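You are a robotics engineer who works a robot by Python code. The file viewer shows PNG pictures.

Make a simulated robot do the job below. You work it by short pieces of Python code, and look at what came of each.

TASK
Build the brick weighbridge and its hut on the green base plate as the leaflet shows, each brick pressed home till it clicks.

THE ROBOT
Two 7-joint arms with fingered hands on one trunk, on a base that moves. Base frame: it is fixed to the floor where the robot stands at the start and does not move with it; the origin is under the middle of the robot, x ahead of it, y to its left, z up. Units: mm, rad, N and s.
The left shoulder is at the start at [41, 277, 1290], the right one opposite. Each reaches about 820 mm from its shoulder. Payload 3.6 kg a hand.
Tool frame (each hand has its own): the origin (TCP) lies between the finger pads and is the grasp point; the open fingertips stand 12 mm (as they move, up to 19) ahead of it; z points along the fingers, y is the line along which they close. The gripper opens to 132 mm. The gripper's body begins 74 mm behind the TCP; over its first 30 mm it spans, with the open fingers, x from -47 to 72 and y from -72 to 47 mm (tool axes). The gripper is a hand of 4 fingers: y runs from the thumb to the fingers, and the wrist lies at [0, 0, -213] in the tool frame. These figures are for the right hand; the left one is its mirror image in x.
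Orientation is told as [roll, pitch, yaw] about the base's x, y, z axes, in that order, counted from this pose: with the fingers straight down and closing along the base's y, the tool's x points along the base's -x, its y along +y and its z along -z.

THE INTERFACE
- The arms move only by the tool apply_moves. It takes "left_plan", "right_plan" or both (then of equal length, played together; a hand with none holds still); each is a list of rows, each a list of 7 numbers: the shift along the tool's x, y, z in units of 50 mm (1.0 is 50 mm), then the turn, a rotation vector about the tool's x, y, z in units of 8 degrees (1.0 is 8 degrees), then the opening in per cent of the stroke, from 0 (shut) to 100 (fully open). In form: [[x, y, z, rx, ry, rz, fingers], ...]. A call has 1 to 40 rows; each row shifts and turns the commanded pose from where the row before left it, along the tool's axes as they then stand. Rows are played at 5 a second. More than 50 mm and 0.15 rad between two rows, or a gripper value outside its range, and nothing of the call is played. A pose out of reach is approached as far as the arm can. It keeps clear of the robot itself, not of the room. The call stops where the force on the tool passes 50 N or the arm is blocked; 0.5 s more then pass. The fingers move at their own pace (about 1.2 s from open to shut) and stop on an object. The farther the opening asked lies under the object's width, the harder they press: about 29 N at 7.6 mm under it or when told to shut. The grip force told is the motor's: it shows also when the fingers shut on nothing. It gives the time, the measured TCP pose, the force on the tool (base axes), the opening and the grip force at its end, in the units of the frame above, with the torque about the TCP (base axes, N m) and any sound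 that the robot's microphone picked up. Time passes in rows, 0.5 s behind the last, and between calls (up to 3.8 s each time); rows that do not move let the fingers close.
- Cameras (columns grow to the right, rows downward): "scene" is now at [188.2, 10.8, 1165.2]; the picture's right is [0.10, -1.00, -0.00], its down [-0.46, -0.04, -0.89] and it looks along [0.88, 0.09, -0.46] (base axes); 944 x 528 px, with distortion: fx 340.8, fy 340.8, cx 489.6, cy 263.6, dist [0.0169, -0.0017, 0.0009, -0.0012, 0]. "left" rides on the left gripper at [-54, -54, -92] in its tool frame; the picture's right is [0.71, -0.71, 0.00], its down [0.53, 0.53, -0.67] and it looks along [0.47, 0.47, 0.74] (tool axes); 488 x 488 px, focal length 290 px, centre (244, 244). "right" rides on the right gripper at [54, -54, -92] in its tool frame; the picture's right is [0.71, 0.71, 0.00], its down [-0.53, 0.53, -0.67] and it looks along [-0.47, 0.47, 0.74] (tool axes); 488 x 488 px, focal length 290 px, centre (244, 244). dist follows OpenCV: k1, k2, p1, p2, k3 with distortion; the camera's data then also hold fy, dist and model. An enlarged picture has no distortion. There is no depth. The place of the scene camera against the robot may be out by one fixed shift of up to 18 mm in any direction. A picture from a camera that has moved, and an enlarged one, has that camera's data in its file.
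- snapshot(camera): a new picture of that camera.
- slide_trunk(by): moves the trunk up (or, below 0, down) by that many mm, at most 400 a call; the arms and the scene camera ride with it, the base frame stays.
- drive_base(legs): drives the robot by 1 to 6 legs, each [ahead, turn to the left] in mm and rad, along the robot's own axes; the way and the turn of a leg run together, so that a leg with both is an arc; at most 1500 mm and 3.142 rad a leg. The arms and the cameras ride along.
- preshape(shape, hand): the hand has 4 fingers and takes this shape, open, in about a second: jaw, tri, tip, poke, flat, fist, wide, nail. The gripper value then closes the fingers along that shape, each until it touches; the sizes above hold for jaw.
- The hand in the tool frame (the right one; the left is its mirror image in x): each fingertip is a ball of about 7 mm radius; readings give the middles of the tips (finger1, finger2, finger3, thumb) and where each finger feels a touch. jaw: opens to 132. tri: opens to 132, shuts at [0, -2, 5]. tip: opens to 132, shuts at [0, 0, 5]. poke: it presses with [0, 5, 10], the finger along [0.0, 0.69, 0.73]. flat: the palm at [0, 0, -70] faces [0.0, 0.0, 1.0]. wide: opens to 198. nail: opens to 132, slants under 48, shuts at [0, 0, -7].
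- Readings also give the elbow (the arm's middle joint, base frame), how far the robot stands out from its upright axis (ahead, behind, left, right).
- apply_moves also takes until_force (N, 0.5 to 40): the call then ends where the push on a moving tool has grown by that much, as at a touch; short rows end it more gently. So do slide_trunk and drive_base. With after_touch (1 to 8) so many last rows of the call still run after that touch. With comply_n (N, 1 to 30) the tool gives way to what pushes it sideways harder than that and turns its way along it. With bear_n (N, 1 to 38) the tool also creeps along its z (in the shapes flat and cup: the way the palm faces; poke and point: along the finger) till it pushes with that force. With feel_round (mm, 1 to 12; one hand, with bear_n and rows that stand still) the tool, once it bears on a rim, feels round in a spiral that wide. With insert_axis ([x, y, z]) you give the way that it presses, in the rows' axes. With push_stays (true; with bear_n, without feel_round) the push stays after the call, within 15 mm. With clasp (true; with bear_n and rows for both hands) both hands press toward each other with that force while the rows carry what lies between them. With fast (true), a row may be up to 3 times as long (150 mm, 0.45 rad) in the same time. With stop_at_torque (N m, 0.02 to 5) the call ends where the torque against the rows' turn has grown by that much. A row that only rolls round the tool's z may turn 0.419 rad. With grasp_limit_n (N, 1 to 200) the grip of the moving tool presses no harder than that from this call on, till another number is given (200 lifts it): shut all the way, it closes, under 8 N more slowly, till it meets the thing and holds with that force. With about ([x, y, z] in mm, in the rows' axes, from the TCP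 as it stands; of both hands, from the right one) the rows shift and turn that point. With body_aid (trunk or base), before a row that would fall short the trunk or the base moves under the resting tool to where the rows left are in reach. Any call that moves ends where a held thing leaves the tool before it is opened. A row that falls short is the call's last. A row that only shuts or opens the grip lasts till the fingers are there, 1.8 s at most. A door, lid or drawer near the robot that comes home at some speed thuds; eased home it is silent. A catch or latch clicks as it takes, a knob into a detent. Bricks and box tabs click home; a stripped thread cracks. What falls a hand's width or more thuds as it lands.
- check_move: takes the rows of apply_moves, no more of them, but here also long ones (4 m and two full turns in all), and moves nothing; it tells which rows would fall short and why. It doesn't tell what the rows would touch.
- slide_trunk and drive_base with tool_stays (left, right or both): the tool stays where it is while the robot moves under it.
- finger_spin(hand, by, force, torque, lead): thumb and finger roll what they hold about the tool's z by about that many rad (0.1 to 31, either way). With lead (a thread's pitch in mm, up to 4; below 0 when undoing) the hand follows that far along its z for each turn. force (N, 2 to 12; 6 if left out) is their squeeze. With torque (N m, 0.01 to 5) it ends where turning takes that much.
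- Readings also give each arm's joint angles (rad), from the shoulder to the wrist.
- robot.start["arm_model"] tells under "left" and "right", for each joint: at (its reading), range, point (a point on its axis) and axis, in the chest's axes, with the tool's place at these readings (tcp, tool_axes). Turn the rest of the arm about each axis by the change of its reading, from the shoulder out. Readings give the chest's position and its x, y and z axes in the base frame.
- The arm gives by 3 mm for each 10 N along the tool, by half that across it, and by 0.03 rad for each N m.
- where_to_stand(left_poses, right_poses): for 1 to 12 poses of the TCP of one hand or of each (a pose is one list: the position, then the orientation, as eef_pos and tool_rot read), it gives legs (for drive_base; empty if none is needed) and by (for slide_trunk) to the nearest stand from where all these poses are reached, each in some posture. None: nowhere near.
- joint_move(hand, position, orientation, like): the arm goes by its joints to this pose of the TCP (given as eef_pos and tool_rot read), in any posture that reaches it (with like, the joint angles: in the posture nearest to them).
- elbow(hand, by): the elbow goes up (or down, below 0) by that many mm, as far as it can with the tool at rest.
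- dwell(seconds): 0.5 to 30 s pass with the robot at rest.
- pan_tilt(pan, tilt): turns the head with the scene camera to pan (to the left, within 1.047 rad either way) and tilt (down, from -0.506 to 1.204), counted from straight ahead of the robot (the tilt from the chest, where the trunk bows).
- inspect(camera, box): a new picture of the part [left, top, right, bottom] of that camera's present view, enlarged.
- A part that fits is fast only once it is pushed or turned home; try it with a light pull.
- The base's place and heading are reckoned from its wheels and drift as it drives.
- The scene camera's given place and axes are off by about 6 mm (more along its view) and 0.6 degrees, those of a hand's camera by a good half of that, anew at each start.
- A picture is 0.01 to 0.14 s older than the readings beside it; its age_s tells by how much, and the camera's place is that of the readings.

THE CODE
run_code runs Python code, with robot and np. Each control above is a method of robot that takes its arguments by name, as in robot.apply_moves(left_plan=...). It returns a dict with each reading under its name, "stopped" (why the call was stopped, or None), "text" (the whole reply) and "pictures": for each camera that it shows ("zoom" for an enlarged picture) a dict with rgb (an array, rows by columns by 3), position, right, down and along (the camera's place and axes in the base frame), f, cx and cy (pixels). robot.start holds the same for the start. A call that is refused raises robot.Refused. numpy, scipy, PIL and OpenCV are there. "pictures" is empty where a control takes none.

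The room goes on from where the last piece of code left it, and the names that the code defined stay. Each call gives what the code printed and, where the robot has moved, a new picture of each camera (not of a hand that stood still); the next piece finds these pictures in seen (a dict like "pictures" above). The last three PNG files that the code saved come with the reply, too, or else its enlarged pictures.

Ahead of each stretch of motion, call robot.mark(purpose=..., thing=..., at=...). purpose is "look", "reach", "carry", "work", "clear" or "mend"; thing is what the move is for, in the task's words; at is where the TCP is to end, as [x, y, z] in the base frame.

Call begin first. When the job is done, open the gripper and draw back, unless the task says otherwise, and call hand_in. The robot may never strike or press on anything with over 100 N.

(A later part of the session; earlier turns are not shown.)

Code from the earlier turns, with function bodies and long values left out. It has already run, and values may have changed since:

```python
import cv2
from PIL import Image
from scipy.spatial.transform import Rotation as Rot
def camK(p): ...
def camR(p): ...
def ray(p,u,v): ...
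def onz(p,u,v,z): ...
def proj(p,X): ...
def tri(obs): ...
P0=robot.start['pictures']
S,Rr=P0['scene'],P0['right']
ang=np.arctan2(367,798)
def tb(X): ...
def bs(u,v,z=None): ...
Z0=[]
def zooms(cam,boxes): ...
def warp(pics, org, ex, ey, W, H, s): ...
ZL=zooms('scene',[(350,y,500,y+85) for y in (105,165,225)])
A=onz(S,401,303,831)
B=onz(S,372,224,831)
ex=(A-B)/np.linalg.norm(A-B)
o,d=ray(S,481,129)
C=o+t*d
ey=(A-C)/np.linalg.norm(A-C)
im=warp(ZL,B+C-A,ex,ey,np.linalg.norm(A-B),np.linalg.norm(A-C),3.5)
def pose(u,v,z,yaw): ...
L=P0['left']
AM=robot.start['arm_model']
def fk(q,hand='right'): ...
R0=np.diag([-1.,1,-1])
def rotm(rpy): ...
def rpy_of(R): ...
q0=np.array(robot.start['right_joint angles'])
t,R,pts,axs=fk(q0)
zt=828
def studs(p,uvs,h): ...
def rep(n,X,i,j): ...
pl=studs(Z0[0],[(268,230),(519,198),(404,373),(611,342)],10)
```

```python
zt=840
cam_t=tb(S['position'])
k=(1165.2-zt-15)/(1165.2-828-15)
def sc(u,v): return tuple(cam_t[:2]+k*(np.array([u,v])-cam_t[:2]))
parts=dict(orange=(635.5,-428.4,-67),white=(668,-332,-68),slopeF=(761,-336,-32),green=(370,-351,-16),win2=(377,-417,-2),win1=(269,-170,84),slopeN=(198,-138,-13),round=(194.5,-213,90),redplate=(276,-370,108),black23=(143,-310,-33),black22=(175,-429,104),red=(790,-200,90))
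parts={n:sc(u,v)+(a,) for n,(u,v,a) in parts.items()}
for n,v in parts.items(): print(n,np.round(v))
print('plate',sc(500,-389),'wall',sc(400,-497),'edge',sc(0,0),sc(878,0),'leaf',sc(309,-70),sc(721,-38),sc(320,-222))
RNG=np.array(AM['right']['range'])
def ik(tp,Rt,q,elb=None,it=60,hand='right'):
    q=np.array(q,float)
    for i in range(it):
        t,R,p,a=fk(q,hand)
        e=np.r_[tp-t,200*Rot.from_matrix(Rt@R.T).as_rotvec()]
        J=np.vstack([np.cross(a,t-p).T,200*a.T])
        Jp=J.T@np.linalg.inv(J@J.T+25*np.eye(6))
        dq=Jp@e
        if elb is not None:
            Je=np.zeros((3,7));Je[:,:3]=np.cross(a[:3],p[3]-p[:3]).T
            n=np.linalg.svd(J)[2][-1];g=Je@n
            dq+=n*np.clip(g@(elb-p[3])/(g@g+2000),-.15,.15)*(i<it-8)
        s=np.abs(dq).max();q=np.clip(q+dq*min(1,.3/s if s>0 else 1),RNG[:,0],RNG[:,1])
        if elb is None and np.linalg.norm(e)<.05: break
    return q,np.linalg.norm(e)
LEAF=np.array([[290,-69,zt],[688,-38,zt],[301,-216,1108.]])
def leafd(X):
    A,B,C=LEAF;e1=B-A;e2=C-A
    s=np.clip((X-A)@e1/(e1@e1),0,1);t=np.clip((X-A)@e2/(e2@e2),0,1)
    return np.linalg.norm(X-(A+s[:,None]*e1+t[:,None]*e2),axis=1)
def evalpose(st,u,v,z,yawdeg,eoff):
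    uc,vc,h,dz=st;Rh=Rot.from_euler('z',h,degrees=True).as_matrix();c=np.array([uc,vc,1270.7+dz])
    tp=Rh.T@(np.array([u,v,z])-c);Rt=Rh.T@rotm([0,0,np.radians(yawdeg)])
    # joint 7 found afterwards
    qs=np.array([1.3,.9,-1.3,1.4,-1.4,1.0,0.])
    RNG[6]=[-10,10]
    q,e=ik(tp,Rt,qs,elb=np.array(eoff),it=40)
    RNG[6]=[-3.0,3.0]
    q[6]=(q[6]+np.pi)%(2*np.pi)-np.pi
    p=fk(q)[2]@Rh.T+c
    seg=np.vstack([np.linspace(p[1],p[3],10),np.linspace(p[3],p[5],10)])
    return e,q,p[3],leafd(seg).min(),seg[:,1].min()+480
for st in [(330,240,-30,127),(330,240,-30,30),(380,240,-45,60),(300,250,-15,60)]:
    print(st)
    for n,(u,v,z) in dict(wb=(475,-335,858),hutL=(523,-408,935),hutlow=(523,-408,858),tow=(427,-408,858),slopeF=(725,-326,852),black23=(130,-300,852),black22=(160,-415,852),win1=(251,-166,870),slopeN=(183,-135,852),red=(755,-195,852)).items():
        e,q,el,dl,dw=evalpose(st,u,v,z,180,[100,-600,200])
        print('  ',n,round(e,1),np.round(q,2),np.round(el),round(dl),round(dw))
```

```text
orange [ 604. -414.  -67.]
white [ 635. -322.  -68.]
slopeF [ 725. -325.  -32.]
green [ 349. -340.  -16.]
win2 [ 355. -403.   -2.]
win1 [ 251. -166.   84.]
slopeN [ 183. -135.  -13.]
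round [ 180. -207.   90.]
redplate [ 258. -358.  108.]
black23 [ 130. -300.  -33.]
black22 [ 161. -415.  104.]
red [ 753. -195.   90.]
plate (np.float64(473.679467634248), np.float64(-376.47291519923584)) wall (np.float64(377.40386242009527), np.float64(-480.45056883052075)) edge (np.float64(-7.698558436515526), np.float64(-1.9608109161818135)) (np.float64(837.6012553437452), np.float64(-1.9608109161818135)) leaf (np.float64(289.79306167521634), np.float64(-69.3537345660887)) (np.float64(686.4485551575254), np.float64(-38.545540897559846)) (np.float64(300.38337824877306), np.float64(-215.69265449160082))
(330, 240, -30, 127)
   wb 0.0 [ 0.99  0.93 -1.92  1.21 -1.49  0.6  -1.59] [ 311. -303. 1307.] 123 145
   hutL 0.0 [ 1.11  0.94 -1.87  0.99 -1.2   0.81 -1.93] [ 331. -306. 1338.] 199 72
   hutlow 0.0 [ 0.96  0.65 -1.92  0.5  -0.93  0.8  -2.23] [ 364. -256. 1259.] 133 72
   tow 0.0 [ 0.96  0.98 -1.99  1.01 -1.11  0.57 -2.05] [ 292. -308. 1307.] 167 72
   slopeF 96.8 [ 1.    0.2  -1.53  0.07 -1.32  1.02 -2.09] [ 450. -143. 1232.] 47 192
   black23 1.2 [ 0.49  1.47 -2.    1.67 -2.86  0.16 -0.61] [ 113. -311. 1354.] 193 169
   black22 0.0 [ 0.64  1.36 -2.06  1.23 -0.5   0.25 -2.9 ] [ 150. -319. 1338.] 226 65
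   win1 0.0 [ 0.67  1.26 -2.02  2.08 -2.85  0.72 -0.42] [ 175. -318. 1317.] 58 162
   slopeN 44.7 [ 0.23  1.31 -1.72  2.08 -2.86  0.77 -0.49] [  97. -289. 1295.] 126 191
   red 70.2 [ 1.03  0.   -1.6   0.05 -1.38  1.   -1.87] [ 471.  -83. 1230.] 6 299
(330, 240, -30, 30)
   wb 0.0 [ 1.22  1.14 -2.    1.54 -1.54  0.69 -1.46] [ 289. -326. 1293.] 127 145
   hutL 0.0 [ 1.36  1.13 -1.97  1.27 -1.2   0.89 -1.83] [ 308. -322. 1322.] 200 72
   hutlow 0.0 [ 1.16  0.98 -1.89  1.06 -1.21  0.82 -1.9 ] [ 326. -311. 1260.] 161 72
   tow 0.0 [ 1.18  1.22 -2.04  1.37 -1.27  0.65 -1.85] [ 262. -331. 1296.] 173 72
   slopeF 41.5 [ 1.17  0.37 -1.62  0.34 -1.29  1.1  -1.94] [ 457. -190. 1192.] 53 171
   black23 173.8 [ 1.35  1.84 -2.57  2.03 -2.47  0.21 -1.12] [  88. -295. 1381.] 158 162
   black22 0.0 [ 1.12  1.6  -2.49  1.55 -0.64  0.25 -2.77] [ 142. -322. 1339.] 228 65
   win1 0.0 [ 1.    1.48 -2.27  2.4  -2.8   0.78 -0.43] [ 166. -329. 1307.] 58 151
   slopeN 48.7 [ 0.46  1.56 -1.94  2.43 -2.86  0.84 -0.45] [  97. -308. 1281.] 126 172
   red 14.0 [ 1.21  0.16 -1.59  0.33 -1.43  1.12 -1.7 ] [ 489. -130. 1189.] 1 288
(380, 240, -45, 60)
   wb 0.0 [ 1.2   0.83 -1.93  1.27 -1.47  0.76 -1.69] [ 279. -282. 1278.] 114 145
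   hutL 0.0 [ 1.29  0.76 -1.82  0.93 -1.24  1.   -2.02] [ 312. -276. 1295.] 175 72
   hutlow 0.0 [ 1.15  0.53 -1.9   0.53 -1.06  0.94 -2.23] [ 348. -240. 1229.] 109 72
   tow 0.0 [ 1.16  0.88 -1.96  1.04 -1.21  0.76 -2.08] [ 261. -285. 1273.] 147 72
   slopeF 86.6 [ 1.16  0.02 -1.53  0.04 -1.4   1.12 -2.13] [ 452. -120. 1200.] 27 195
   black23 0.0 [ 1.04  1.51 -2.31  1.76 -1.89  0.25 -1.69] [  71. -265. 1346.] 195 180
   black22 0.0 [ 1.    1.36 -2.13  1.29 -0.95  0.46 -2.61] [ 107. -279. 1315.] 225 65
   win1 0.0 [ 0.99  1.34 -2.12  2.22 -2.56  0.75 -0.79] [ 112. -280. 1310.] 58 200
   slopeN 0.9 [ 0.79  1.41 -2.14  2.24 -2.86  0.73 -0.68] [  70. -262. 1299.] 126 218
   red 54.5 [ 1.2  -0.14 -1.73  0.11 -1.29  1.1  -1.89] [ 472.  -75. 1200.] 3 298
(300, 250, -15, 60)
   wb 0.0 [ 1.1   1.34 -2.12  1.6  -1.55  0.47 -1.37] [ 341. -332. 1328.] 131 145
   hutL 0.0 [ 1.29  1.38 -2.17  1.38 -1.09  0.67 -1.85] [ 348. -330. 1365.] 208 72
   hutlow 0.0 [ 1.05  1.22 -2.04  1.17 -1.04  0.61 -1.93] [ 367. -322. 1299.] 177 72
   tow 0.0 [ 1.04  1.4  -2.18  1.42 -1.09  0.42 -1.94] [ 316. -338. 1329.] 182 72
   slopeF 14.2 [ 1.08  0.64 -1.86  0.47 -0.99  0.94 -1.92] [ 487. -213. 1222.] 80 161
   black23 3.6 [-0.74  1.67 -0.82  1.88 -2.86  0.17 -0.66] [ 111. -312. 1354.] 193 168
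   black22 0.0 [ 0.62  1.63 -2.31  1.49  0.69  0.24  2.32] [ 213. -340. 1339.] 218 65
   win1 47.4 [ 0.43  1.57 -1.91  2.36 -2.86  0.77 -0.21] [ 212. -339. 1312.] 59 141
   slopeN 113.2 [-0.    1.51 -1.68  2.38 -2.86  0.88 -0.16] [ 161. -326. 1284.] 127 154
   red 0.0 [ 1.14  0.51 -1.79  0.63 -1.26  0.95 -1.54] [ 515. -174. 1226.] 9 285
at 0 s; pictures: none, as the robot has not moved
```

```python
_m=AM['right'];_P=np.array(_m['point']);_A=np.array(_m['axis']);_A/=np.linalg.norm(_A,axis=1)[:,None];_at=np.array(_m['at'])
_K=np.array([[[0,-a[2],a[1]],[a[2],0,-a[0]],[-a[1],a[0],0]] for a in _A]);_TA=np.array(_m['tool_axes']).T
def fkb(Q):
    n=len(Q);R=np.tile(np.eye(3),(n,1,1));t=np.zeros((n,3));P=np.zeros((n,7,3));A=np.zeros((n,7,3))
    for i in range(7):
        P[:,i]=R@_P[i]+t;A[:,i]=R@_A[i];d=Q[:,i]-_at[i]
        Ri=np.eye(3)+np.sin(d)[:,None,None]*_K[i]+(1-np.cos(d))[:,None,None]*(_K[i]@_K[i])
        t=np.einsum('nij,nj->ni',R,_P[i]-Ri@_P[i])+t;R=R@Ri
    return R@np.array(_m['tcp'])+t,R@_TA,P,A
def wristik(W,q3):
    # joints 1,2,4 for a wrist point and a given joint 3
    n=len(W);Q=np.zeros((n,7));Q[:,0]=.8;Q[:,1]=.9;Q[:,2]=q3;Q[:,3]=1.3
    for it in range(18):
        t,R,P,A=fkb(Q);e=W-P[:,5]
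        J=np.stack([np.cross(A[:,i],P[:,5]-P[:,i]) for i in (0,1,3)],2)
        dq=np.einsum('nji,nj->ni',J,np.linalg.solve(J@J.transpose(0,2,1)+100*np.eye(3),e[...,None])[...,0])
        dq*=np.minimum(1,.4/np.abs(dq).max(1,keepdims=True).clip(1e-9))
        Q[:,[0,1,3]]+=dq;Q[:,3]=Q[:,3].clip(.2,2.6)
    t,R,P,A=fkb(Q);return Q,np.linalg.norm(W-P[:,5],axis=1),P,A
q3s=np.arange(-2.4,-0.39,.2)
TG=dict(wb=(475,-335,858),hutL=(523,-408,935),hutlow=(523,-408,858),tow=(427,-408,858),orange=(604,-414,852),white=(635,-322,852),slopeF=(725,-326,852),black23=(130,-300,852),black22=(160,-415,852),win1=(251,-166,870),slopeN=(183,-135,852),round=(180,-207,852))
def score(st,TG=TG,verbose=False):
    uc,vc,h,dz=st;Rh=Rot.from_euler('z',h,degrees=True).as_matrix();c=np.array([uc,vc,1270.7+dz])
    W=(np.array(list(TG.values()))+[0,0,213]-c)@Rh
    Wn=np.repeat(W,len(q3s),0);Q,e,P,A=wristik(Wn,np.tile(q3s,len(W)))
    f=-A[:,4]*np.sign(np.einsum('ni,ni->n',-A[:,4],P[:,5]-P[:,3]))[:,None]
    q6=np.arccos(np.clip(-f[:,2],-1,1))
    Pw=P@Rh.T+c
    seg=np.concatenate([np.linspace(Pw[:,1],Pw[:,3],6,axis=1),np.linspace(Pw[:,3],Pw[:,5],8,axis=1)[:,:-2]],1)
    dl=leafd(seg.reshape(-1,3)).reshape(len(Q),-1).min(1);dw=Pw[:,3,1]+480
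    mj=np.minimum(Q[:,:4]-RNG[:4,0],RNG[:4,1]-Q[:,:4]).min(1)
    s=np.min([mj/.3,(q6-.1)/.4,(dl-50)/50,(dw-60)/60,(Q[:,3]-.2)/.5,np.where(e<2,9,-1)],0).reshape(len(W),-1)
    if verbose:
        for i,n in enumerate(TG):
            j=s[i].argmax();kk=i*len(q3s)+j
            print(n,np.round(s[i],1),np.round(Q[kk,:4],2),round(q6[kk],2),np.round(Pw[kk,3]),round(dl[kk]))
    return s.max(1)
import itertools,time
t0=time.time();res=[]
for st in itertools.product((330,380,430,480,530),(240,),(-45,-30,-15,0),(-100,-40,20,80)):
    s=score(st);res.append((s.min(),st,s))
res.sort(key=lambda x:-x[0])
for r_ in res[:10]: print(round(r_[0],2),r_[1],np.round(r_[2],1))
score(res[0][1],verbose=True);print(time.time()-t0)
```

```text
0.97 (530, 240, -45, 80) [1.4 2.3 1.8 1.8 1.1 1.3 1.  1.3 1.6 1.4 1.  1.2]
0.84 (530, 240, -30, 80) [1.5 2.2 1.9 1.8 1.9 1.6 1.6 0.8 1.4 0.8 1.3 0.9]
0.76 (380, 240, -15, 80) [1.5 1.4 1.6 1.7 1.7 1.6 1.5 1.  0.8 0.9 1.2 1.2]
0.69 (430, 240, -15, 80) [1.5 1.4 1.7 1.7 1.7 1.5 1.7 1.2 1.1 0.7 1.4 1.1]
0.67 (430, 240, -30, 80) [1.5 2.  1.8 1.9 1.4 1.4 0.9 0.7 1.4 1.  1.2 0.9]
0.66 (530, 240, -45, 20) [1.4 2.2 1.9 1.8 1.7 1.4 1.2 1.  2.  0.8 0.8 0.7]
0.62 (530, 240, -30, 20) [1.5 2.  1.8 1.8 1.6 1.5 1.7 0.7 1.1 0.6 1.2 0.8]
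0.62 (480, 240, -45, 20) [1.4 2.1 1.9 1.8 1.2 1.2 0.6 1.2 2.2 0.7 0.8 1.2]
0.55 (480, 240, -30, 80) [1.5 2.  1.9 1.9 1.8 1.5 1.5 0.6 1.4 1.1 1.3 0.8]
0.52 (330, 240, -15, 80) [1.5 1.5 1.7 1.8 1.3 1.5 0.5 0.7 0.8 0.8 1.  1.2]
wb [ 0.6  0.9  1.2  1.4  1.3  1.1  1.   0.7  0.4 -0.1 -0.7] [ 0.95  1.18 -1.8   1.55] 0.68 [ 303. -285. 1299.] 118
hutL [0.6 1.2 1.6 1.9 2.1 2.2 2.3 2.  1.6 1.  0.4] [ 0.8   1.15 -1.2   1.36] 1.12 [ 298. -280. 1278.] 169
hutlow [ 0.6  1.2  1.4  1.6  1.8  1.7  1.4  1.1  0.7  0.2 -0.2] [ 0.92  1.   -1.6   1.11] 0.84 [ 347. -281. 1263.] 147
tow [0.6 1.  1.2 1.4 1.6 1.8 1.5 1.2 0.9 0.5 0.1] [ 0.69  1.2  -1.4   1.26] 0.82 [ 267. -269. 1268.] 138
orange [ 0.6  1.1  1.1  1.1  1.1  1.1  1.1  0.9  0.6  0.2 -0. ] [ 0.99  0.73 -1.6   0.77] 0.92 [ 427. -262. 1237.] 130
white [ 0.6  1.2  1.3  1.2  1.1  1.   0.7  0.3 -0.1 -0.7 -0.8] [ 1.19  0.74 -2.    1.19] 0.7 [ 451. -272. 1283.] 115
slopeF [ 0.6  1.   0.9  0.9  0.8  0.6  0.4  0.2 -0.  -0.2 -0.4] [ 1.25  0.39 -2.2   0.7 ] 0.77 [ 539. -217. 1259.] 99
black23 [0.2 0.2 0.2 0.2 0.3 0.4 0.6 0.7 0.9 1.1 1.3] [-0.57  1.4  -0.4   1.44] 0.62 [  80. -137. 1299.] 190
black22 [0.6 1.  1.1 1.1 1.2 1.3 1.4 1.6 1.5 1.5 1.5] [ 0.11  1.38 -1.    0.98] 0.74 [ 156. -211. 1271.] 181
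win1 [0.6 0.8 0.9 1.  1.  1.1 1.2 1.2 1.3 1.4 1.4] [-0.69  1.36 -0.4   2.1 ] 0.79 [  67. -115. 1300.] 127
slopeN [0.6 0.8 0.8 0.8 0.8 0.8 0.8 0.8 0.9 1.  0.9] [-0.76  1.47 -0.6   2.01] 0.5 [  67. -122. 1330.] 176
round [0.3 0.3 0.3 0.3 0.3 0.4 0.5 0.6 0.7 0.9 1.2] [-0.73  1.41 -0.4   1.84] 0.57 [  67. -119. 1316.] 160
4.46057653427124
at 0 s; pictures: none, as the robot has not moved
```

```python
print(q3s)
for st in [(180,240,0,80),(400,240,0,80),(200,260,-10,60),(420,230,-10,60)]:
    print(st);score(st,verbose=True)
```

```text
[-2.4 -2.2 -2.  -1.8 -1.6 -1.4 -1.2 -1.  -0.8 -0.6 -0.4]
(180, 240, 0, 80)
wb [0.4 0.7 0.9 1.  1.2 1.4 1.4 1.4 1.4 1.5 1.4] [ 0.05  1.22 -0.6   1.44] 1.01 [ 234. -330. 1232.] 126
hutL [0.6 1.2 1.5 1.5 1.4 1.4 1.3 1.3 1.3 1.4 1.5] [ 0.17  1.23 -0.4   1.21] 1.25 [ 261. -331. 1245.] 177
hutlow [0.6 1.2 1.3 1.4 1.5 1.5 1.5 1.5 1.5 1.5 1.4] [ 0.7   1.25 -1.6   0.96] 0.73 [ 342. -315. 1277.] 168
tow [0.5 0.6 0.8 0.9 1.1 1.2 1.2 1.2 1.3 1.3 1.5] [-0.12  1.22 -0.4   1.28] 1.0 [ 200. -333. 1233.] 159
orange [-1. -1. -1. -1. -1. -1. -1. -1. -1. -1. -1.] [ 0.81  0.77 -2.4   0.2 ] 0.9 [ 406. -223. 1191.] 74
white [0.6 0.9 0.9 1.  1.  0.9 0.9 0.8 0.6 0.5 0.3] [ 0.87  0.94 -1.6   0.68] 0.87 [ 418. -248. 1241.] 98
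slopeF [-1. -1. -1. -1. -1. -1. -1. -1. -1. -1. -1.] [ 0.86  0.51 -2.4   0.2 ] 0.79 [ 434. -148. 1163.] 3
black23 [0.6 0.9 0.8 0.7 0.6 0.5 0.5 0.4 0.4 0.5 0.3] [ 0.32  1.58 -2.2   1.91] 0.45 [ 224. -354. 1333.] 178
black22 [0.6 0.5 0.3 0.2 0.1 0.  0.  0.1 0.2 0.4 0.6] [-0.89  1.43 -0.4   1.51] 0.34 [  88. -338. 1335.] 242
win1 [-0.   0.1  0.2  0.3  0.4  0.5  0.5  0.7  0.8  0.8  0.8] [-0.73  1.12 -0.4   2.27] 1.05 [  58. -306. 1248.] 108
slopeN [0.4 0.7 0.8 0.8 0.7 0.8 0.8 0.8 0.8 0.8 0.7] [-0.81  1.11 -0.6   2.27] 0.95 [  36. -297. 1255.] 164
round [0.6 1.2 1.1 1.1 1.1 1.1 1.1 1.2 1.2 1.1 0.7] [-0.67  1.43 -0.8   2.16] 0.65 [ 107. -341. 1311.] 147
(400, 240, 0, 80)
wb [0.2 0.1 0.2 0.2 0.3 0.4 0.5 0.6 0.7 0.9 1.1] [-0.73  1.45 -0.4   1.81] 0.55 [ 334. -344. 1323.] 136
hutL [0.4 0.5 0.5 0.5 0.6 0.6 0.6 0.7 0.7 0.8 0.9] [-0.73  1.78 -0.4   1.71] 0.46 [ 399. -351. 1403.] 221
hutlow [0.1 0.1 0.2 0.3 0.4 0.5 0.6 0.8 0.9 1.1 1.2] [-0.53  1.41 -0.4   1.51] 0.66 [ 356. -346. 1299.] 187
tow [ 0.3  0.1  0.  -0.  -0.  -0.   0.1  0.2  0.3  0.5  0.8] [-0.81  1.47 -0.4   1.57] 0.41 [ 326. -343. 1335.] 185
orange [0.4 0.5 0.6 0.7 0.8 1.  1.1 1.2 1.2 1.3 1.4] [-0.25  1.27 -0.4   1.34] 0.89 [ 394. -338. 1250.] 177
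white [0.2 0.4 0.6 0.8 1.  1.2 1.2 1.2 1.2 1.3 1.5] [-0.22  1.2  -0.4   1.61] 1.01 [ 397. -330. 1229.] 129
slopeF [0.5 0.7 0.9 1.1 1.3 1.5 1.5 1.5 1.6 1.6 1.4] [ 0.14  1.14 -0.6   1.35] 1.07 [ 476. -318. 1212.] 132
black23 [ 0.6  1.2  1.4  1.5  1.4  1.2  0.8  0.4  0.  -0.3 -0.6] [-0.51  1.35 -1.8   1.51] 0.72 [ 316. -333. 1284.] 143
black22 [0.6 1.2 1.4 1.4 1.3 1.1 1.  0.9 0.5 0.3 0.1] [-0.44  1.38 -1.8   1.16] 0.67 [ 332. -337. 1285.] 181
win1 [-0.6 -0.5 -0.4 -0.2 -0.1  0.   0.1  0.3  0.2 -0.3 -0.6] [-0.94  1.35 -1.    2.14] 0.66 [ 270. -322. 1326.] 63
slopeN [-0.5 -0.1  0.2  0.4  0.7  0.9  0.8  0.3 -0.2 -0.6 -0.9] [-0.76  1.24 -1.4   1.98] 0.8 [ 265. -311. 1280.] 97
round [ 0.1  0.4  0.6  0.7  0.8  0.9  0.9  0.4 -0.  -0.4 -0.7] [-0.74  1.36 -1.4   1.87] 0.65 [ 290. -328. 1304.] 97
(200, 260, -10, 60)
wb [0.6 1.  1.2 1.4 1.5 1.5 1.5 1.4 1.3 1.1 0.8] [ 0.82  1.29 -1.6   1.36] 0.74 [ 277. -316. 1282.] 125
hutL [0.6 1.2 1.7 1.7 1.7 1.7 1.7 1.7 1.7 1.7 1.6] [ 0.98  1.28 -1.6   1.06] 0.96 [ 301. -312. 1306.] 193
hutlow [0.6 1.1 1.1 1.1 1.1 1.1 1.1 1.1 1.1 0.9 0.6] [ 0.86  1.07 -1.6   0.76] 0.88 [ 326. -285. 1244.] 141
tow [0.6 1.  1.2 1.3 1.5 1.6 1.6 1.6 1.7 1.8 1.6] [ 0.21  1.18 -0.6   1.18] 1.1 [ 192. -309. 1209.] 142
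orange [-1. -1. -1. -1. -1. -1. -1. -1. -1. -1. -1.] [ 0.89  0.61 -2.4   0.2 ] 0.87 [ 380. -193. 1163.] 33
white [-1. -1. -1. -1. -1. -1. -1. -1. -1. -1. -1.] [ 1.04  0.56 -2.4   0.2 ] 0.98 [ 417. -174. 1194.] 44
slopeF [-1. -1. -1. -1. -1. -1. -1. -1. -1. -1. -1.] [ 0.93  0.35 -2.4   0.2 ] 0.79 [ 410. -119. 1143.] 8
black23 [0.4 0.3 0.3 0.3 0.3 0.3 0.3 0.4 0.5 0.6 0.8] [-0.9   1.53 -0.4   1.91] 0.41 [  29. -304. 1336.] 220
black22 [0.2 0.2 0.2 0.2 0.3 0.4 0.5 0.6 0.7 0.9 1.1] [-0.67  1.49 -0.4   1.49] 0.54 [  47. -310. 1310.] 244
win1 [0.3 0.4 0.5 0.6 0.7 0.7 0.7 0.7 0.7 0.8 0.8] [-0.56  1.19 -0.4   2.27] 1.14 [  25. -279. 1224.] 117
slopeN [0.6 0.6 0.6 0.6 0.6 0.6 0.6 0.6 0.7 0.7 0.7] [-0.79  1.07 -0.4   2.3 ] 1.07 [ -32. -242. 1227.] 184
round [0.6 1.1 1.1 1.1 1.  1.1 1.1 1.1 1.1 1.1 1.2] [-0.78  1.34 -0.4   2.17] 0.8 [   7. -288. 1283.] 172
(420, 230, -10, 60)
wb [0.3 0.5 0.6 0.7 0.8 0.9 1.  1.  1.  1.1 1.3] [-0.52  1.43 -0.4   1.88] 0.78 [ 280. -342. 1285.] 132
hutL [0.6 1.  1.  1.  1.  1.  1.  1.  1.  1.  1. ] [-0.4   1.69 -0.4   1.76] 0.78 [ 325. -357. 1353.] 214
hutlow [0.3 0.5 0.6 0.8 0.9 0.9 0.9 1.  1.  1.1 1.3] [-0.3   1.36 -0.4   1.58] 0.9 [ 309. -345. 1256.] 177
tow [-0.1  0.   0.2  0.3  0.4  0.5  0.6  0.7  0.8  1.   1.2] [-0.61  1.51 -0.4   1.66] 0.6 [ 278. -344. 1311.] 181
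orange [0.6 0.7 0.9 1.  1.  1.  1.  1.  1.1 1.2 1.4] [-0.02  1.18 -0.4   1.39] 1.11 [ 361. -335. 1202.] 137
white [0.5 0.8 1.  1.1 1.  1.  1.1 1.1 1.2 1.4 1.2] [ 0.07  1.19 -0.6   1.64] 1.12 [ 381. -337. 1202.] 130
slopeF [0.6 1.  1.3 1.5 1.4 1.4 1.4 1.5 1.6 1.2 0.6] [ 0.41  1.07 -0.8   1.35] 1.15 [ 465. -324. 1192.] 130
black23 [ 0.6  1.1  1.2  1.2  1.   0.9  0.7  0.6  0.2 -0.2 -0.5] [-0.36  1.55 -1.8   1.68] 0.58 [ 280. -345. 1309.] 161
black22 [0.6 1.1 1.1 1.  0.9 0.8 0.7 0.6 0.5 0.4 0.2] [-0.09  1.56 -2.    1.35] 0.55 [ 311. -354. 1304.] 197
win1 [-0.3 -0.2 -0.1  0.   0.1  0.2  0.3  0.4  0.5  0.  -0.4] [-1.    1.44 -0.8   2.26] 0.65 [ 210. -313. 1329.] 77
slopeN [ 0.1  0.4  0.6  0.9  1.1  1.2  1.   0.5  0.  -0.4 -0.8] [-0.68  1.39 -1.4   2.12] 0.78 [ 225. -317. 1286.] 112
round [ 0.6  0.8  0.9  1.   1.1  1.2  1.1  0.7  0.2 -0.2 -0.6] [-0.63  1.53 -1.4   2.01] 0.59 [ 252. -335. 1315.] 108
at 0 s; pictures: none, as the robot has not moved
```

```python
def show(r,keys=('time','stopped','right_eef_pos','right_tool_rot','right_ft_force','right_wrist_torque','right_opening','right_grip_force','right_joint angles','right_elbow')):
    print({k:r.get(k) for k in keys})
robot.mark(purpose='reach',thing='table with the leaflet and bricks',at=list(bs(210,125,1204)))
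r=robot.slide_trunk(by=80);print(r['text'])
S1=robot.snapshot(camera='scene')['pictures']['scene']
Z1=zooms('scene',[(455,225,595,310),(430,295,590,385),(520,295,660,385)])
r=robot.drive_base(legs=[[0,1.575],[115,0],[274,-1.139]]);print(r['text'])
r=robot.pan_tilt(pan=-0.85,tilt=0.55);print(r['text'])
```

```text
time: 1.6
left_eef_pos: [516.0, 167.0, 1186.5]
left_tool_rot: [-0.001, 0.004, -0.001]
left_ft_force: [0.1, 0.5, -0.6]
left_wrist_torque: [-0.04, -0.03, 0.01]
left_opening: 131.8
left_grip_force: 0.0
left_shape: jaw
left_fingertips: [[-73.0, -0.3, 5.2], [-0.4, 72.9, 3.9], [73.8, -0.4, 4.3], [-0.3, -73.2, 5.2]]
left_joint angles: [1.463, 0.752, -1.187, 1.45, -1.543, 1.642, -0.585]
left_elbow: [335.3, 392.1, 1382.1]
right_eef_pos: [323.9, -139.9, 1203.3]
right_tool_rot: [-0.002, 0.002, -0.003]
right_ft_force: [0.0, -0.2, 0.7]
right_wrist_torque: [-0.01, -0.04, -0.03]
right_opening: 131.9
right_grip_force: 0.0
right_shape: jaw
right_fingertips: [[71.6, -0.1, 4.9], [0.3, 71.9, 5.5], [-71.8, -0.1, 5.3], [-0.4, -72.3, 4.9]]
right_joint angles: [2.332, 0.841, -2.133, 2.218, -1.012, 0.84, 2.911]
right_elbow: [246.6, -352.4, 1598.7]
trunk travel left (down, up): [-628.0, 47.0]
robot x, y, heading: [-1.7, 0.8, -0.005]
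stands out: [596.0, 258.0, 457.0, 422.0]
chest position: [2.5, -0.1, 1350.5]
chest axes: [[1.0, -0.0001, -0.0019], [0.0001, 1.0, -0.0001], [0.0019, 0.0001, 1.0]]
head pan, tilt: [0.096, 0.48]
time: 10.0
left_eef_pos: [550.4, 697.6, 1189.3]
left_tool_rot: [0.001, 0.003, 0.421]
left_ft_force: [-0.6, 0.0, 0.5]
left_wrist_torque: [-0.01, -0.05, 0.0]
left_opening: 131.8
left_grip_force: 0.1
left_shape: jaw
left_fingertips: [[-73.0, -0.3, 5.2], [-0.4, 72.9, 3.9], [73.8, -0.4, 4.3], [-0.3, -73.2, 5.2]]
left_joint angles: [1.464, 0.752, -1.187, 1.449, -1.541, 1.646, -0.585]
left_elbow: [289.7, 823.7, 1382.2]
right_eef_pos: [501.9, 340.6, 1203.8]
right_tool_rot: [0.0, 0.005, 0.419]
right_ft_force: [0.1, -0.2, -0.1]
right_wrist_torque: [0.02, 0.03, 0.02]
right_opening: 131.9
right_grip_force: 0.1
right_shape: jaw
right_fingertips: [[71.6, -0.1, 4.9], [0.3, 71.9, 5.5], [-71.8, -0.1, 5.3], [-0.4, -72.3, 4.9]]
right_joint angles: [2.332, 0.841, -2.131, 2.218, -1.009, 0.841, 2.911]
right_elbow: [518.9, 114.1, 1599.2]
trunk travel left (down, up): [-628.0, 48.0]
robot x, y, heading: [146.5, 331.8, 0.421]
stands out: [597.0, 258.0, 457.0, 423.0]
chest position: [152.1, 335.2, 1350.4]
chest axes: [[0.9126, 0.4088, -0.0025], [-0.4088, 0.9126, 0.0002], [0.0024, 0.0008, 1.0]]
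head pan, tilt: [0.096, 0.48]
time: 11.6
left_eef_pos: [551.4, 697.0, 1189.2]
left_tool_rot: [0.001, 0.003, 0.421]
left_ft_force: [-0.4, -0.2, 0.2]
left_wrist_torque: [0.0, 0.0, 0.03]
left_opening: 131.8
left_grip_force: 0.1
left_shape: jaw
left_fingertips: [[-73.0, -0.3, 5.2], [-0.4, 72.9, 3.9], [73.8, -0.4, 4.3], [-0.3, -73.2, 5.2]]
left_joint angles: [1.463, 0.752, -1.187, 1.449, -1.541, 1.644, -0.585]
left_elbow: [295.2, 826.7, 1379.9]
right_eef_pos: [500.1, 340.6, 1203.1]
right_tool_rot: [0.0, 0.003, 0.419]
right_ft_force: [-0.4, -0.2, -0.5]
right_wrist_torque: [0.0, 0.0, 0.03]
right_opening: 131.9
right_grip_force: 0.0
right_shape: jaw
right_fingertips: [[71.6, -0.1, 4.9], [0.3, 71.9, 5.5], [-71.8, -0.1, 5.3], [-0.4, -72.3, 4.9]]
right_joint angles: [2.33, 0.841, -2.131, 2.218, -1.011, 0.84, 2.911]
right_elbow: [518.2, 113.5, 1600.4]
trunk travel left (down, up): [-628.0, 48.0]
robot x, y, heading: [146.5, 331.8, 0.421]
stands out: [596.0, 260.0, 457.0, 422.0]
chest position: [149.4, 336.0, 1351.1]
chest axes: [[0.9125, 0.4091, -0.0016], [-0.4091, 0.9125, 0.0], [0.0014, 0.0007, 1.0]]
head pan, tilt: [-0.848, 0.552]
at 12 s; pictures: scene, right, left, 019_zoom.png, 020_zoom.png, 021_zoom.png
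```

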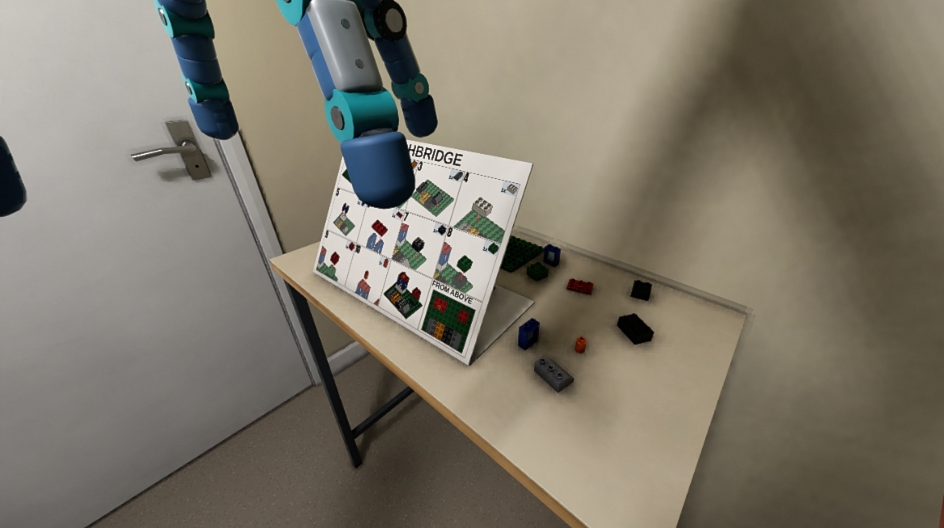

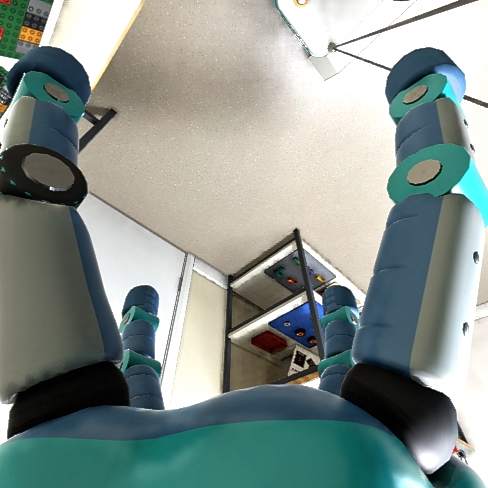

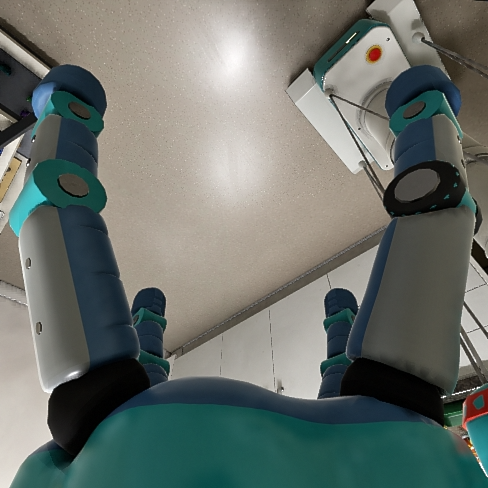

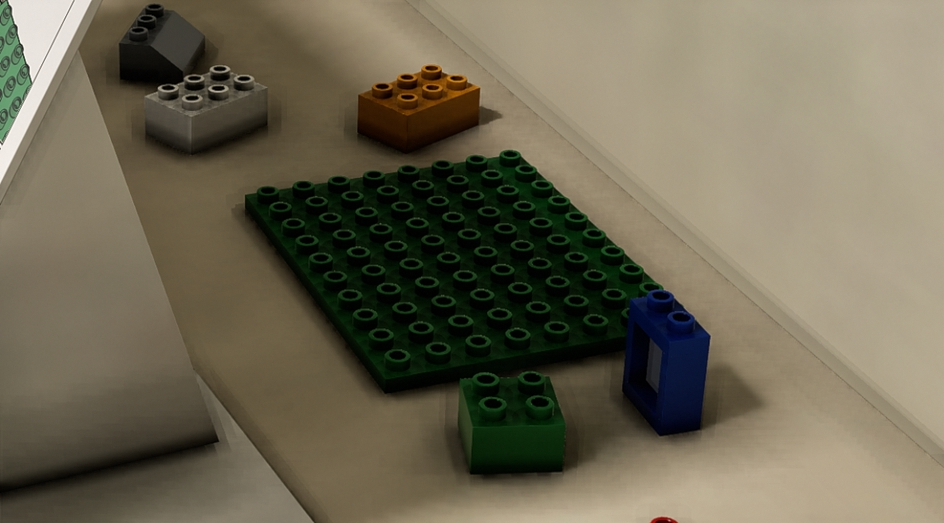

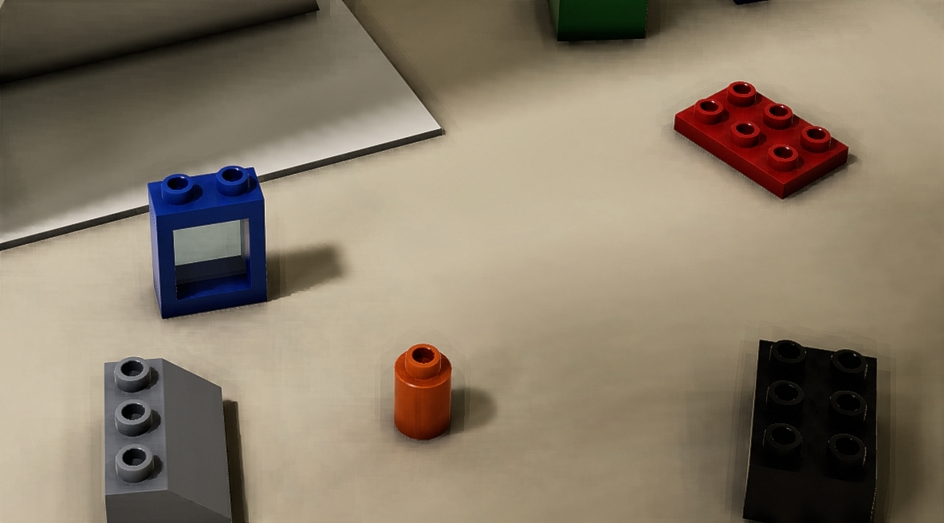

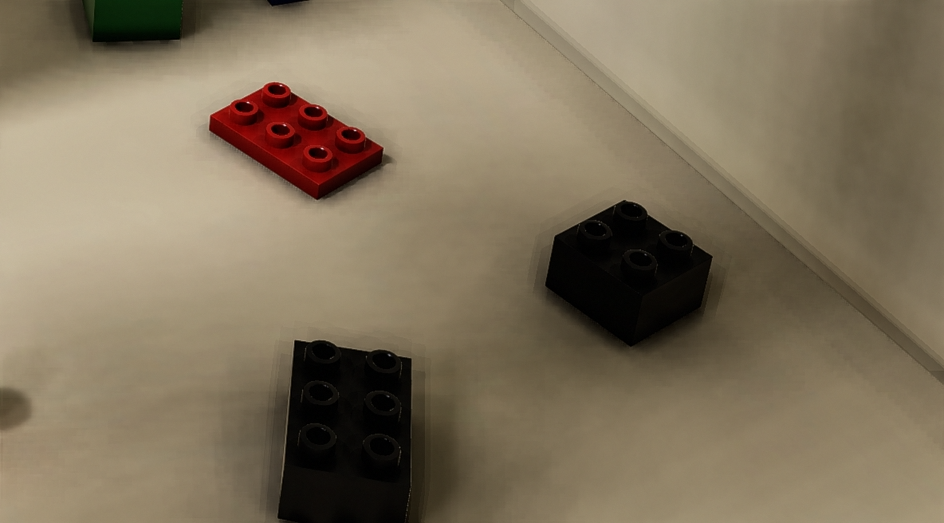

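```python
S2=seen['scene'];print({k:v for k,v in S2.items() if k!='rgb'})
print(tb([146.5,331.8]),0.421-ang)
ZL2=zooms('scene',[(x,y,x+140,y+80) for x in (300,410) for y in (135,190,245,295)])
Z2=zooms('scene',[(490,225,660,320),(500,305,660,395)])
A=onz(S2,469,364,842);B=onz(S2,313,272,842);ex=(A-B)/np.linalg.norm(A-B)
o,d=ray(S2,532,163);t=((A-o)@ex)/(d@ex);C=o+t*d
print(tb(A),tb(B),tb(C),np.linalg.norm(C-A))
im=warp(ZL2,B+C-A,ex,(A-C)/np.linalg.norm(A-C),np.linalg.norm(A-B),np.linalg.norm(A-C),4)
Image.fromarray(im).save('a.png');Image.fromarray(Z2[0]['rgb']).save('b.png');Image.fromarray(Z2[1]['rgb']).save('c.png')
for n,uv in [('nearright',(747,313)),('nearedge',(678,527)),('farleft',(270,259)),('front',(588,527)),('stand',(535,302))]: print(n,tb(onz(S2,*uv,840)))
```

```text
{'position': array([ 318. ,  319.8, 1236.8]), 'right': array([-0.414, -0.91 ,  0.001]), 'down': array([-0.477,  0.217, -0.852]), 'along': array([ 0.775, -0.353, -0.524]), 'f': 340.8, 'cx': 489.6, 'cy': 263.6, 'fy': 340.8, 'dist': array([ 0.017, -0.002,  0.001, -0.001,  0.   ]), 'model': 'radial', 'age_s': 0.044}
[-110.468  256.412] -0.010055995223428982
[295.697 -75.207 842.   ] [719.112 -42.045 842.   ] [ 307.486 -225.729 1107.33 ] 305.27969474251535
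nearright [   3.189 -488.524  840.   ]
nearedge [  0.203 -62.968 840.   ]
farleft [847.974  -5.899 840.   ]
front [ 66.53   -4.864 840.   ]
stand [ 307.104 -265.704  840.   ]
at 12 s; pictures: a.png, b.png, c.png
```

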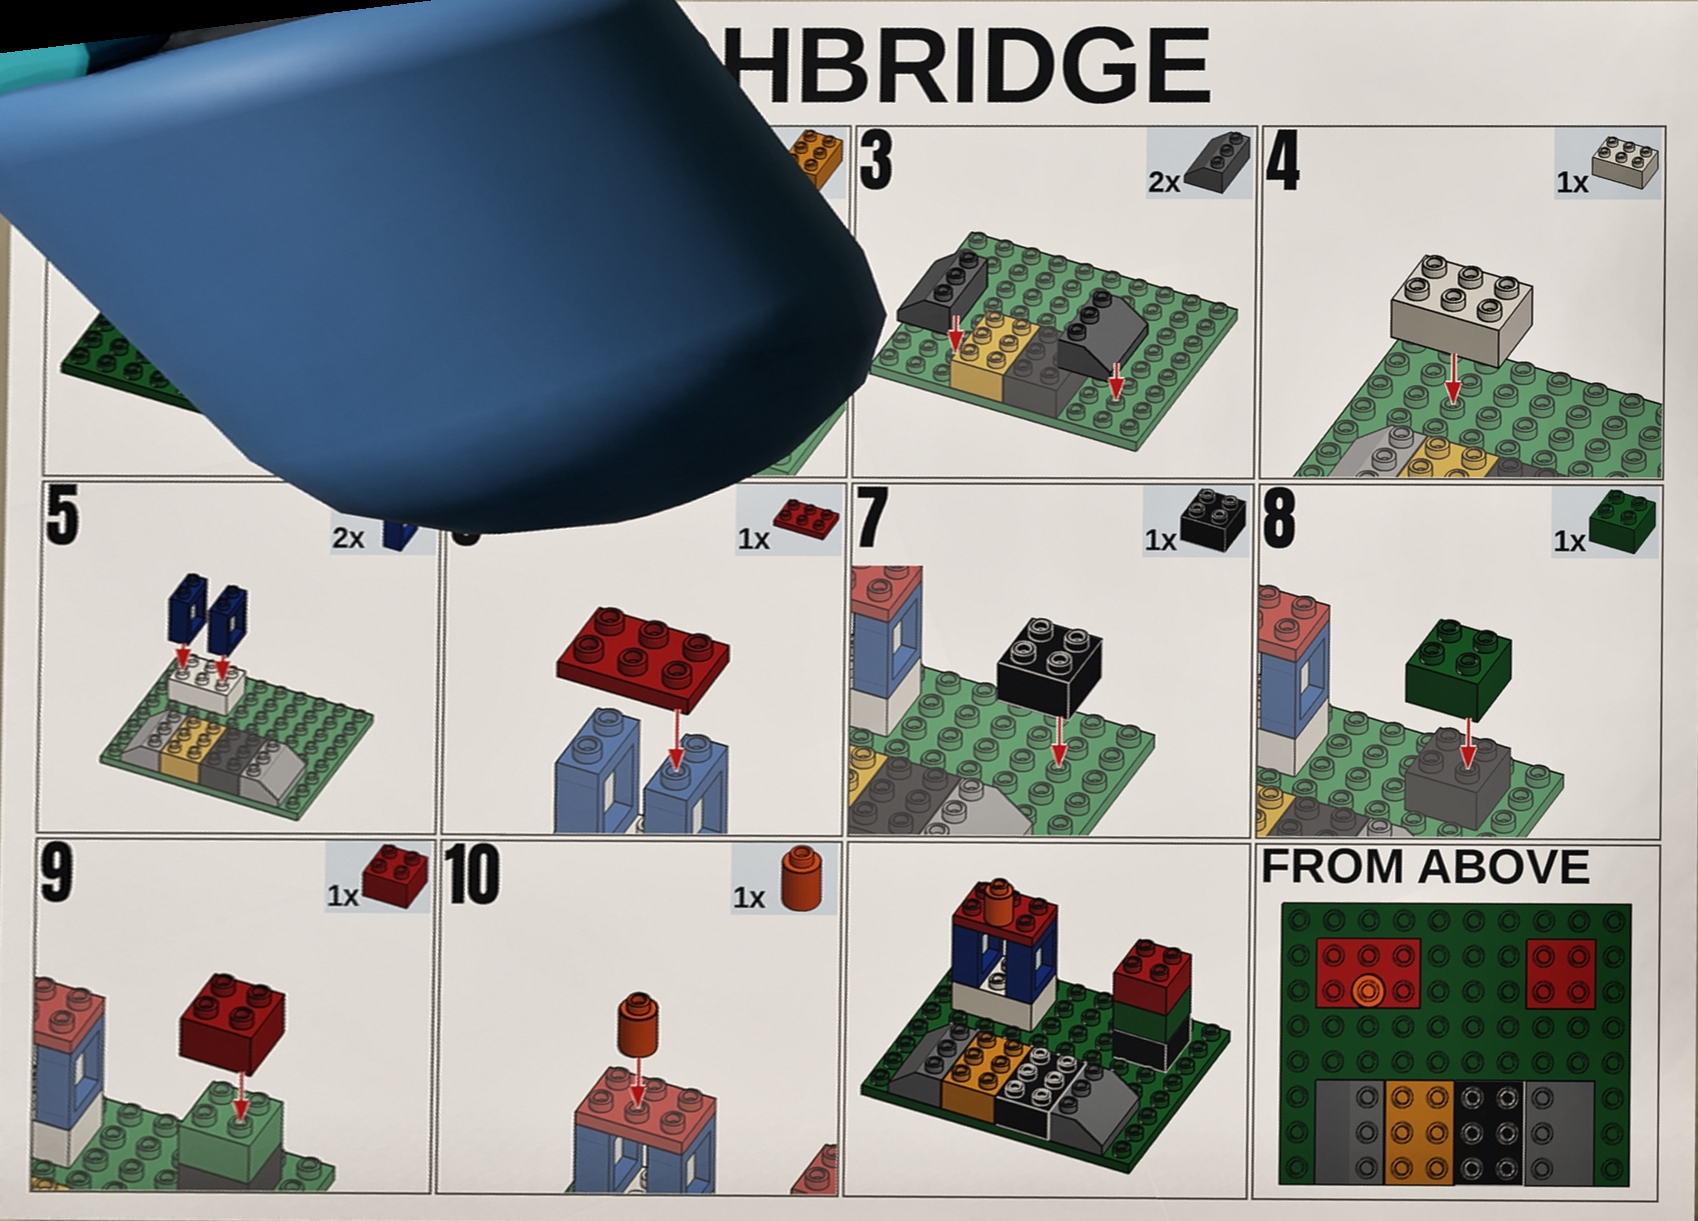

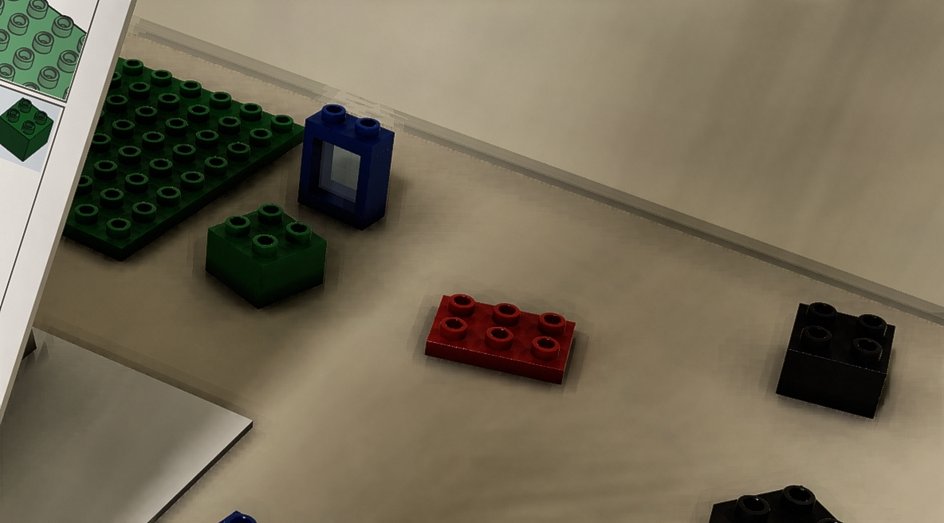

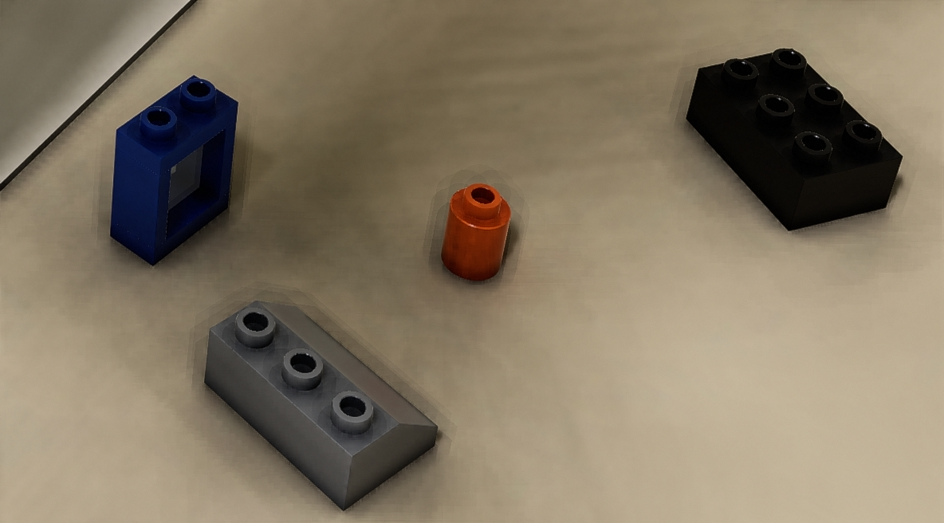

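```python
pairs={
'plate':[((Z1[0],397,355),(Z2[0],118,224)),((Z1[0],437,347),(Z2[0],143,208)),((Z1[0],594,319),(Z2[0],237,149)),((Z1[0],631,268),(Z2[0],253,109))],
'green':[((Z1[0],492,402),(Z2[0],265,240)),((Z1[0],539,401),(Z2[0],298,228)),((Z1[0],485,378),(Z2[0],238,221)),((Z1[0],531,377),(Z2[0],271,209))],
'win2':[((Z1[0],681,316),(Z2[0],368,123)),((Z1[0],659,296),(Z2[0],334,109))],
'win1':[((Z1[1],177,183),(Z2[1],158,117)),((Z1[1],233,175),(Z2[1],198,88))],
'slopeN':[((Z1[1],134,458),(Z2[1],353,407)),((Z1[1],133,412),(Z2[1],303,364)),((Z1[1],132,370),(Z2[1],256,322))],
'round':[((Z1[1],423,356),(Z2[1],482,195))],
'redplate':[((Z1[2],317,152),(Z2[0],546,344)),((Z1[2],243,107),(Z2[0],454,324)),((Z1[2],350,134),(Z2[0],553,319)),((Z1[2],276,89),(Z2[0],461,300))],
'black23':[((Z1[2],317,435),(Z2[1],814,144)),((Z1[2],323,351),(Z2[1],741,69)),((Z1[2],383,445),(Z2[1],864,132)),((Z1[2],383,361),(Z2[1],789,58))],
'black22':[((Z1[2],639,258),(Z2[0],866,346)),((Z1[2],594,228),(Z2[0],816,333)),((Z1[2],676,239),(Z2[0],873,321)),((Z1[2],630,211),(Z2[0],821,309))]}
for n,l in pairs.items():
    T=[tri(o) for o in l];X=np.array([tb(t[0]) for t in T])
    print(n,np.round(X.mean(0),1),'err',np.round(np.mean([t[1][0] for t in T]),1),'d',np.round(np.linalg.norm(X[1:]-X[0],axis=1),1), 'dir',np.round(np.degrees(np.arctan2(*(X[1:]-X[0])[:,[1,0]].T)),1))
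print(np.array([tb(tri(o)[0]) for o in pairs['plate']]))
print('stand corner',tb(tri([(Z1[1],442,131),(Z2[0],253,423)])[0]))
print('leaf top',tb(tri([(S,482,129),(S2,532,163)])[0]),'leaf bottom',tb(tri([(S,401,305),(S2,469,365)])[0]),'far',tb(tri([(S,372,224),(S2,313,272)])[0]))
print('table corner',tb(tri([(S,748,371),(S2,747,313)])[0]),tb(tri([(S,357,209),(S2,270,259)])[0]))
```

```text
plate [ 412.  -373.   850.1] err 2.1 d [16.1 81.8 99.1] dir [-89.8 -89.6 -87.1]
green [ 355.1 -343.7  860.4] err 2.8 d [16.5 15.7 22.9] dir [-104.5  -15.9  -61.7]
win2 [ 360.2 -406.8  879.2] err 2.6 d [15.5] dir [0.5]
win1 [ 253.6 -167.5  881. ] err 3.8 d [16.8] dir [-93.9]
slopeN [ 188.6 -129.4  861.3] err 4.1 d [16.3 32.3] dir [-12.4 -12.5]
round [ 184.1 -210.2  860.3] err 3.9 d [] dir []
redplate [ 265.3 -362.9  846.6] err 3.0 d [32.4 16.3 36.9] dir [ 19.8 -71.6  -7.9]
black23 [ 135.  -305.   859.2] err 3.3 d [32.9 17.1 37. ] dir [ -32.9 -119.6  -59.1]
black22 [ 167.3 -421.8  858. ] err 2.9 d [16.3 16.1 23.4] dir [ 15.2 -78.3 -31.6]
[[ 410.531 -323.956  847.1  ]
 [ 410.598 -340.104  847.146]
 [ 411.156 -405.779  846.004]
 [ 415.57  -422.091  859.955]]
stand corner [ 305.073 -263.524  838.43 ]
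leaf top [ 302.631 -218.249 1108.968] leaf bottom [291.937 -70.662 841.214] far [720.983 -40.386 835.882]
table corner [   1.454 -489.864  832.983] [838.688  -2.716 842.343]
at 12 s; pictures: none, as the robot has not moved
```

```python
robot.mark(purpose='reach',thing='orange 2x3 brick',at=list(bs(694,112,1203)))
r=robot.drive_base(legs=[[480,0.01]]);print(r['text'])
print(tb(r['robot x, y, heading'][:2]),r['robot x, y, heading'][2]-ang)
```

```text
time: 15.1
left_eef_pos: [988.3, 901.6, 1189.7]
left_tool_rot: [0.001, 0.001, 0.43]
left_ft_force: [-0.9, -0.3, -0.7]
left_wrist_torque: [-0.02, 0.0, 0.03]
left_opening: 131.8
left_grip_force: 0.1
left_shape: jaw
left_fingertips: [[-73.0, -0.3, 5.2], [-0.4, 72.9, 3.9], [73.8, -0.4, 4.3], [-0.3, -73.2, 5.2]]
left_joint angles: [1.464, 0.752, -1.187, 1.449, -1.541, 1.644, -0.585]
left_elbow: [729.6, 1028.7, 1385.2]
right_eef_pos: [944.0, 544.0, 1202.6]
right_tool_rot: [-0.001, 0.004, 0.43]
right_ft_force: [-0.2, 0.0, 0.3]
right_wrist_torque: [-0.02, 0.01, 0.01]
right_opening: 131.9
right_grip_force: 0.1
right_shape: jaw
right_fingertips: [[71.6, -0.1, 4.9], [0.3, 71.9, 5.5], [-71.8, -0.1, 5.3], [-0.4, -72.3, 4.9]]
right_joint angles: [2.332, 0.841, -2.131, 2.218, -1.011, 0.84, 2.911]
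right_elbow: [965.7, 318.3, 1600.8]
trunk travel left (down, up): [-628.0, 48.0]
robot x, y, heading: [589.5, 536.0, 0.434]
stands out: [595.0, 260.0, 457.0, 422.0]
chest position: [591.3, 535.7, 1350.1]
chest axes: [[0.9079, 0.4192, -0.0009], [-0.4192, 0.9079, 0.0], [0.0008, 0.0004, 1.0]]
head pan, tilt: [-0.848, 0.552]
[377.329 256.834] 0.0029440047765710298
at 15 s; pictures: scene, right, left
```

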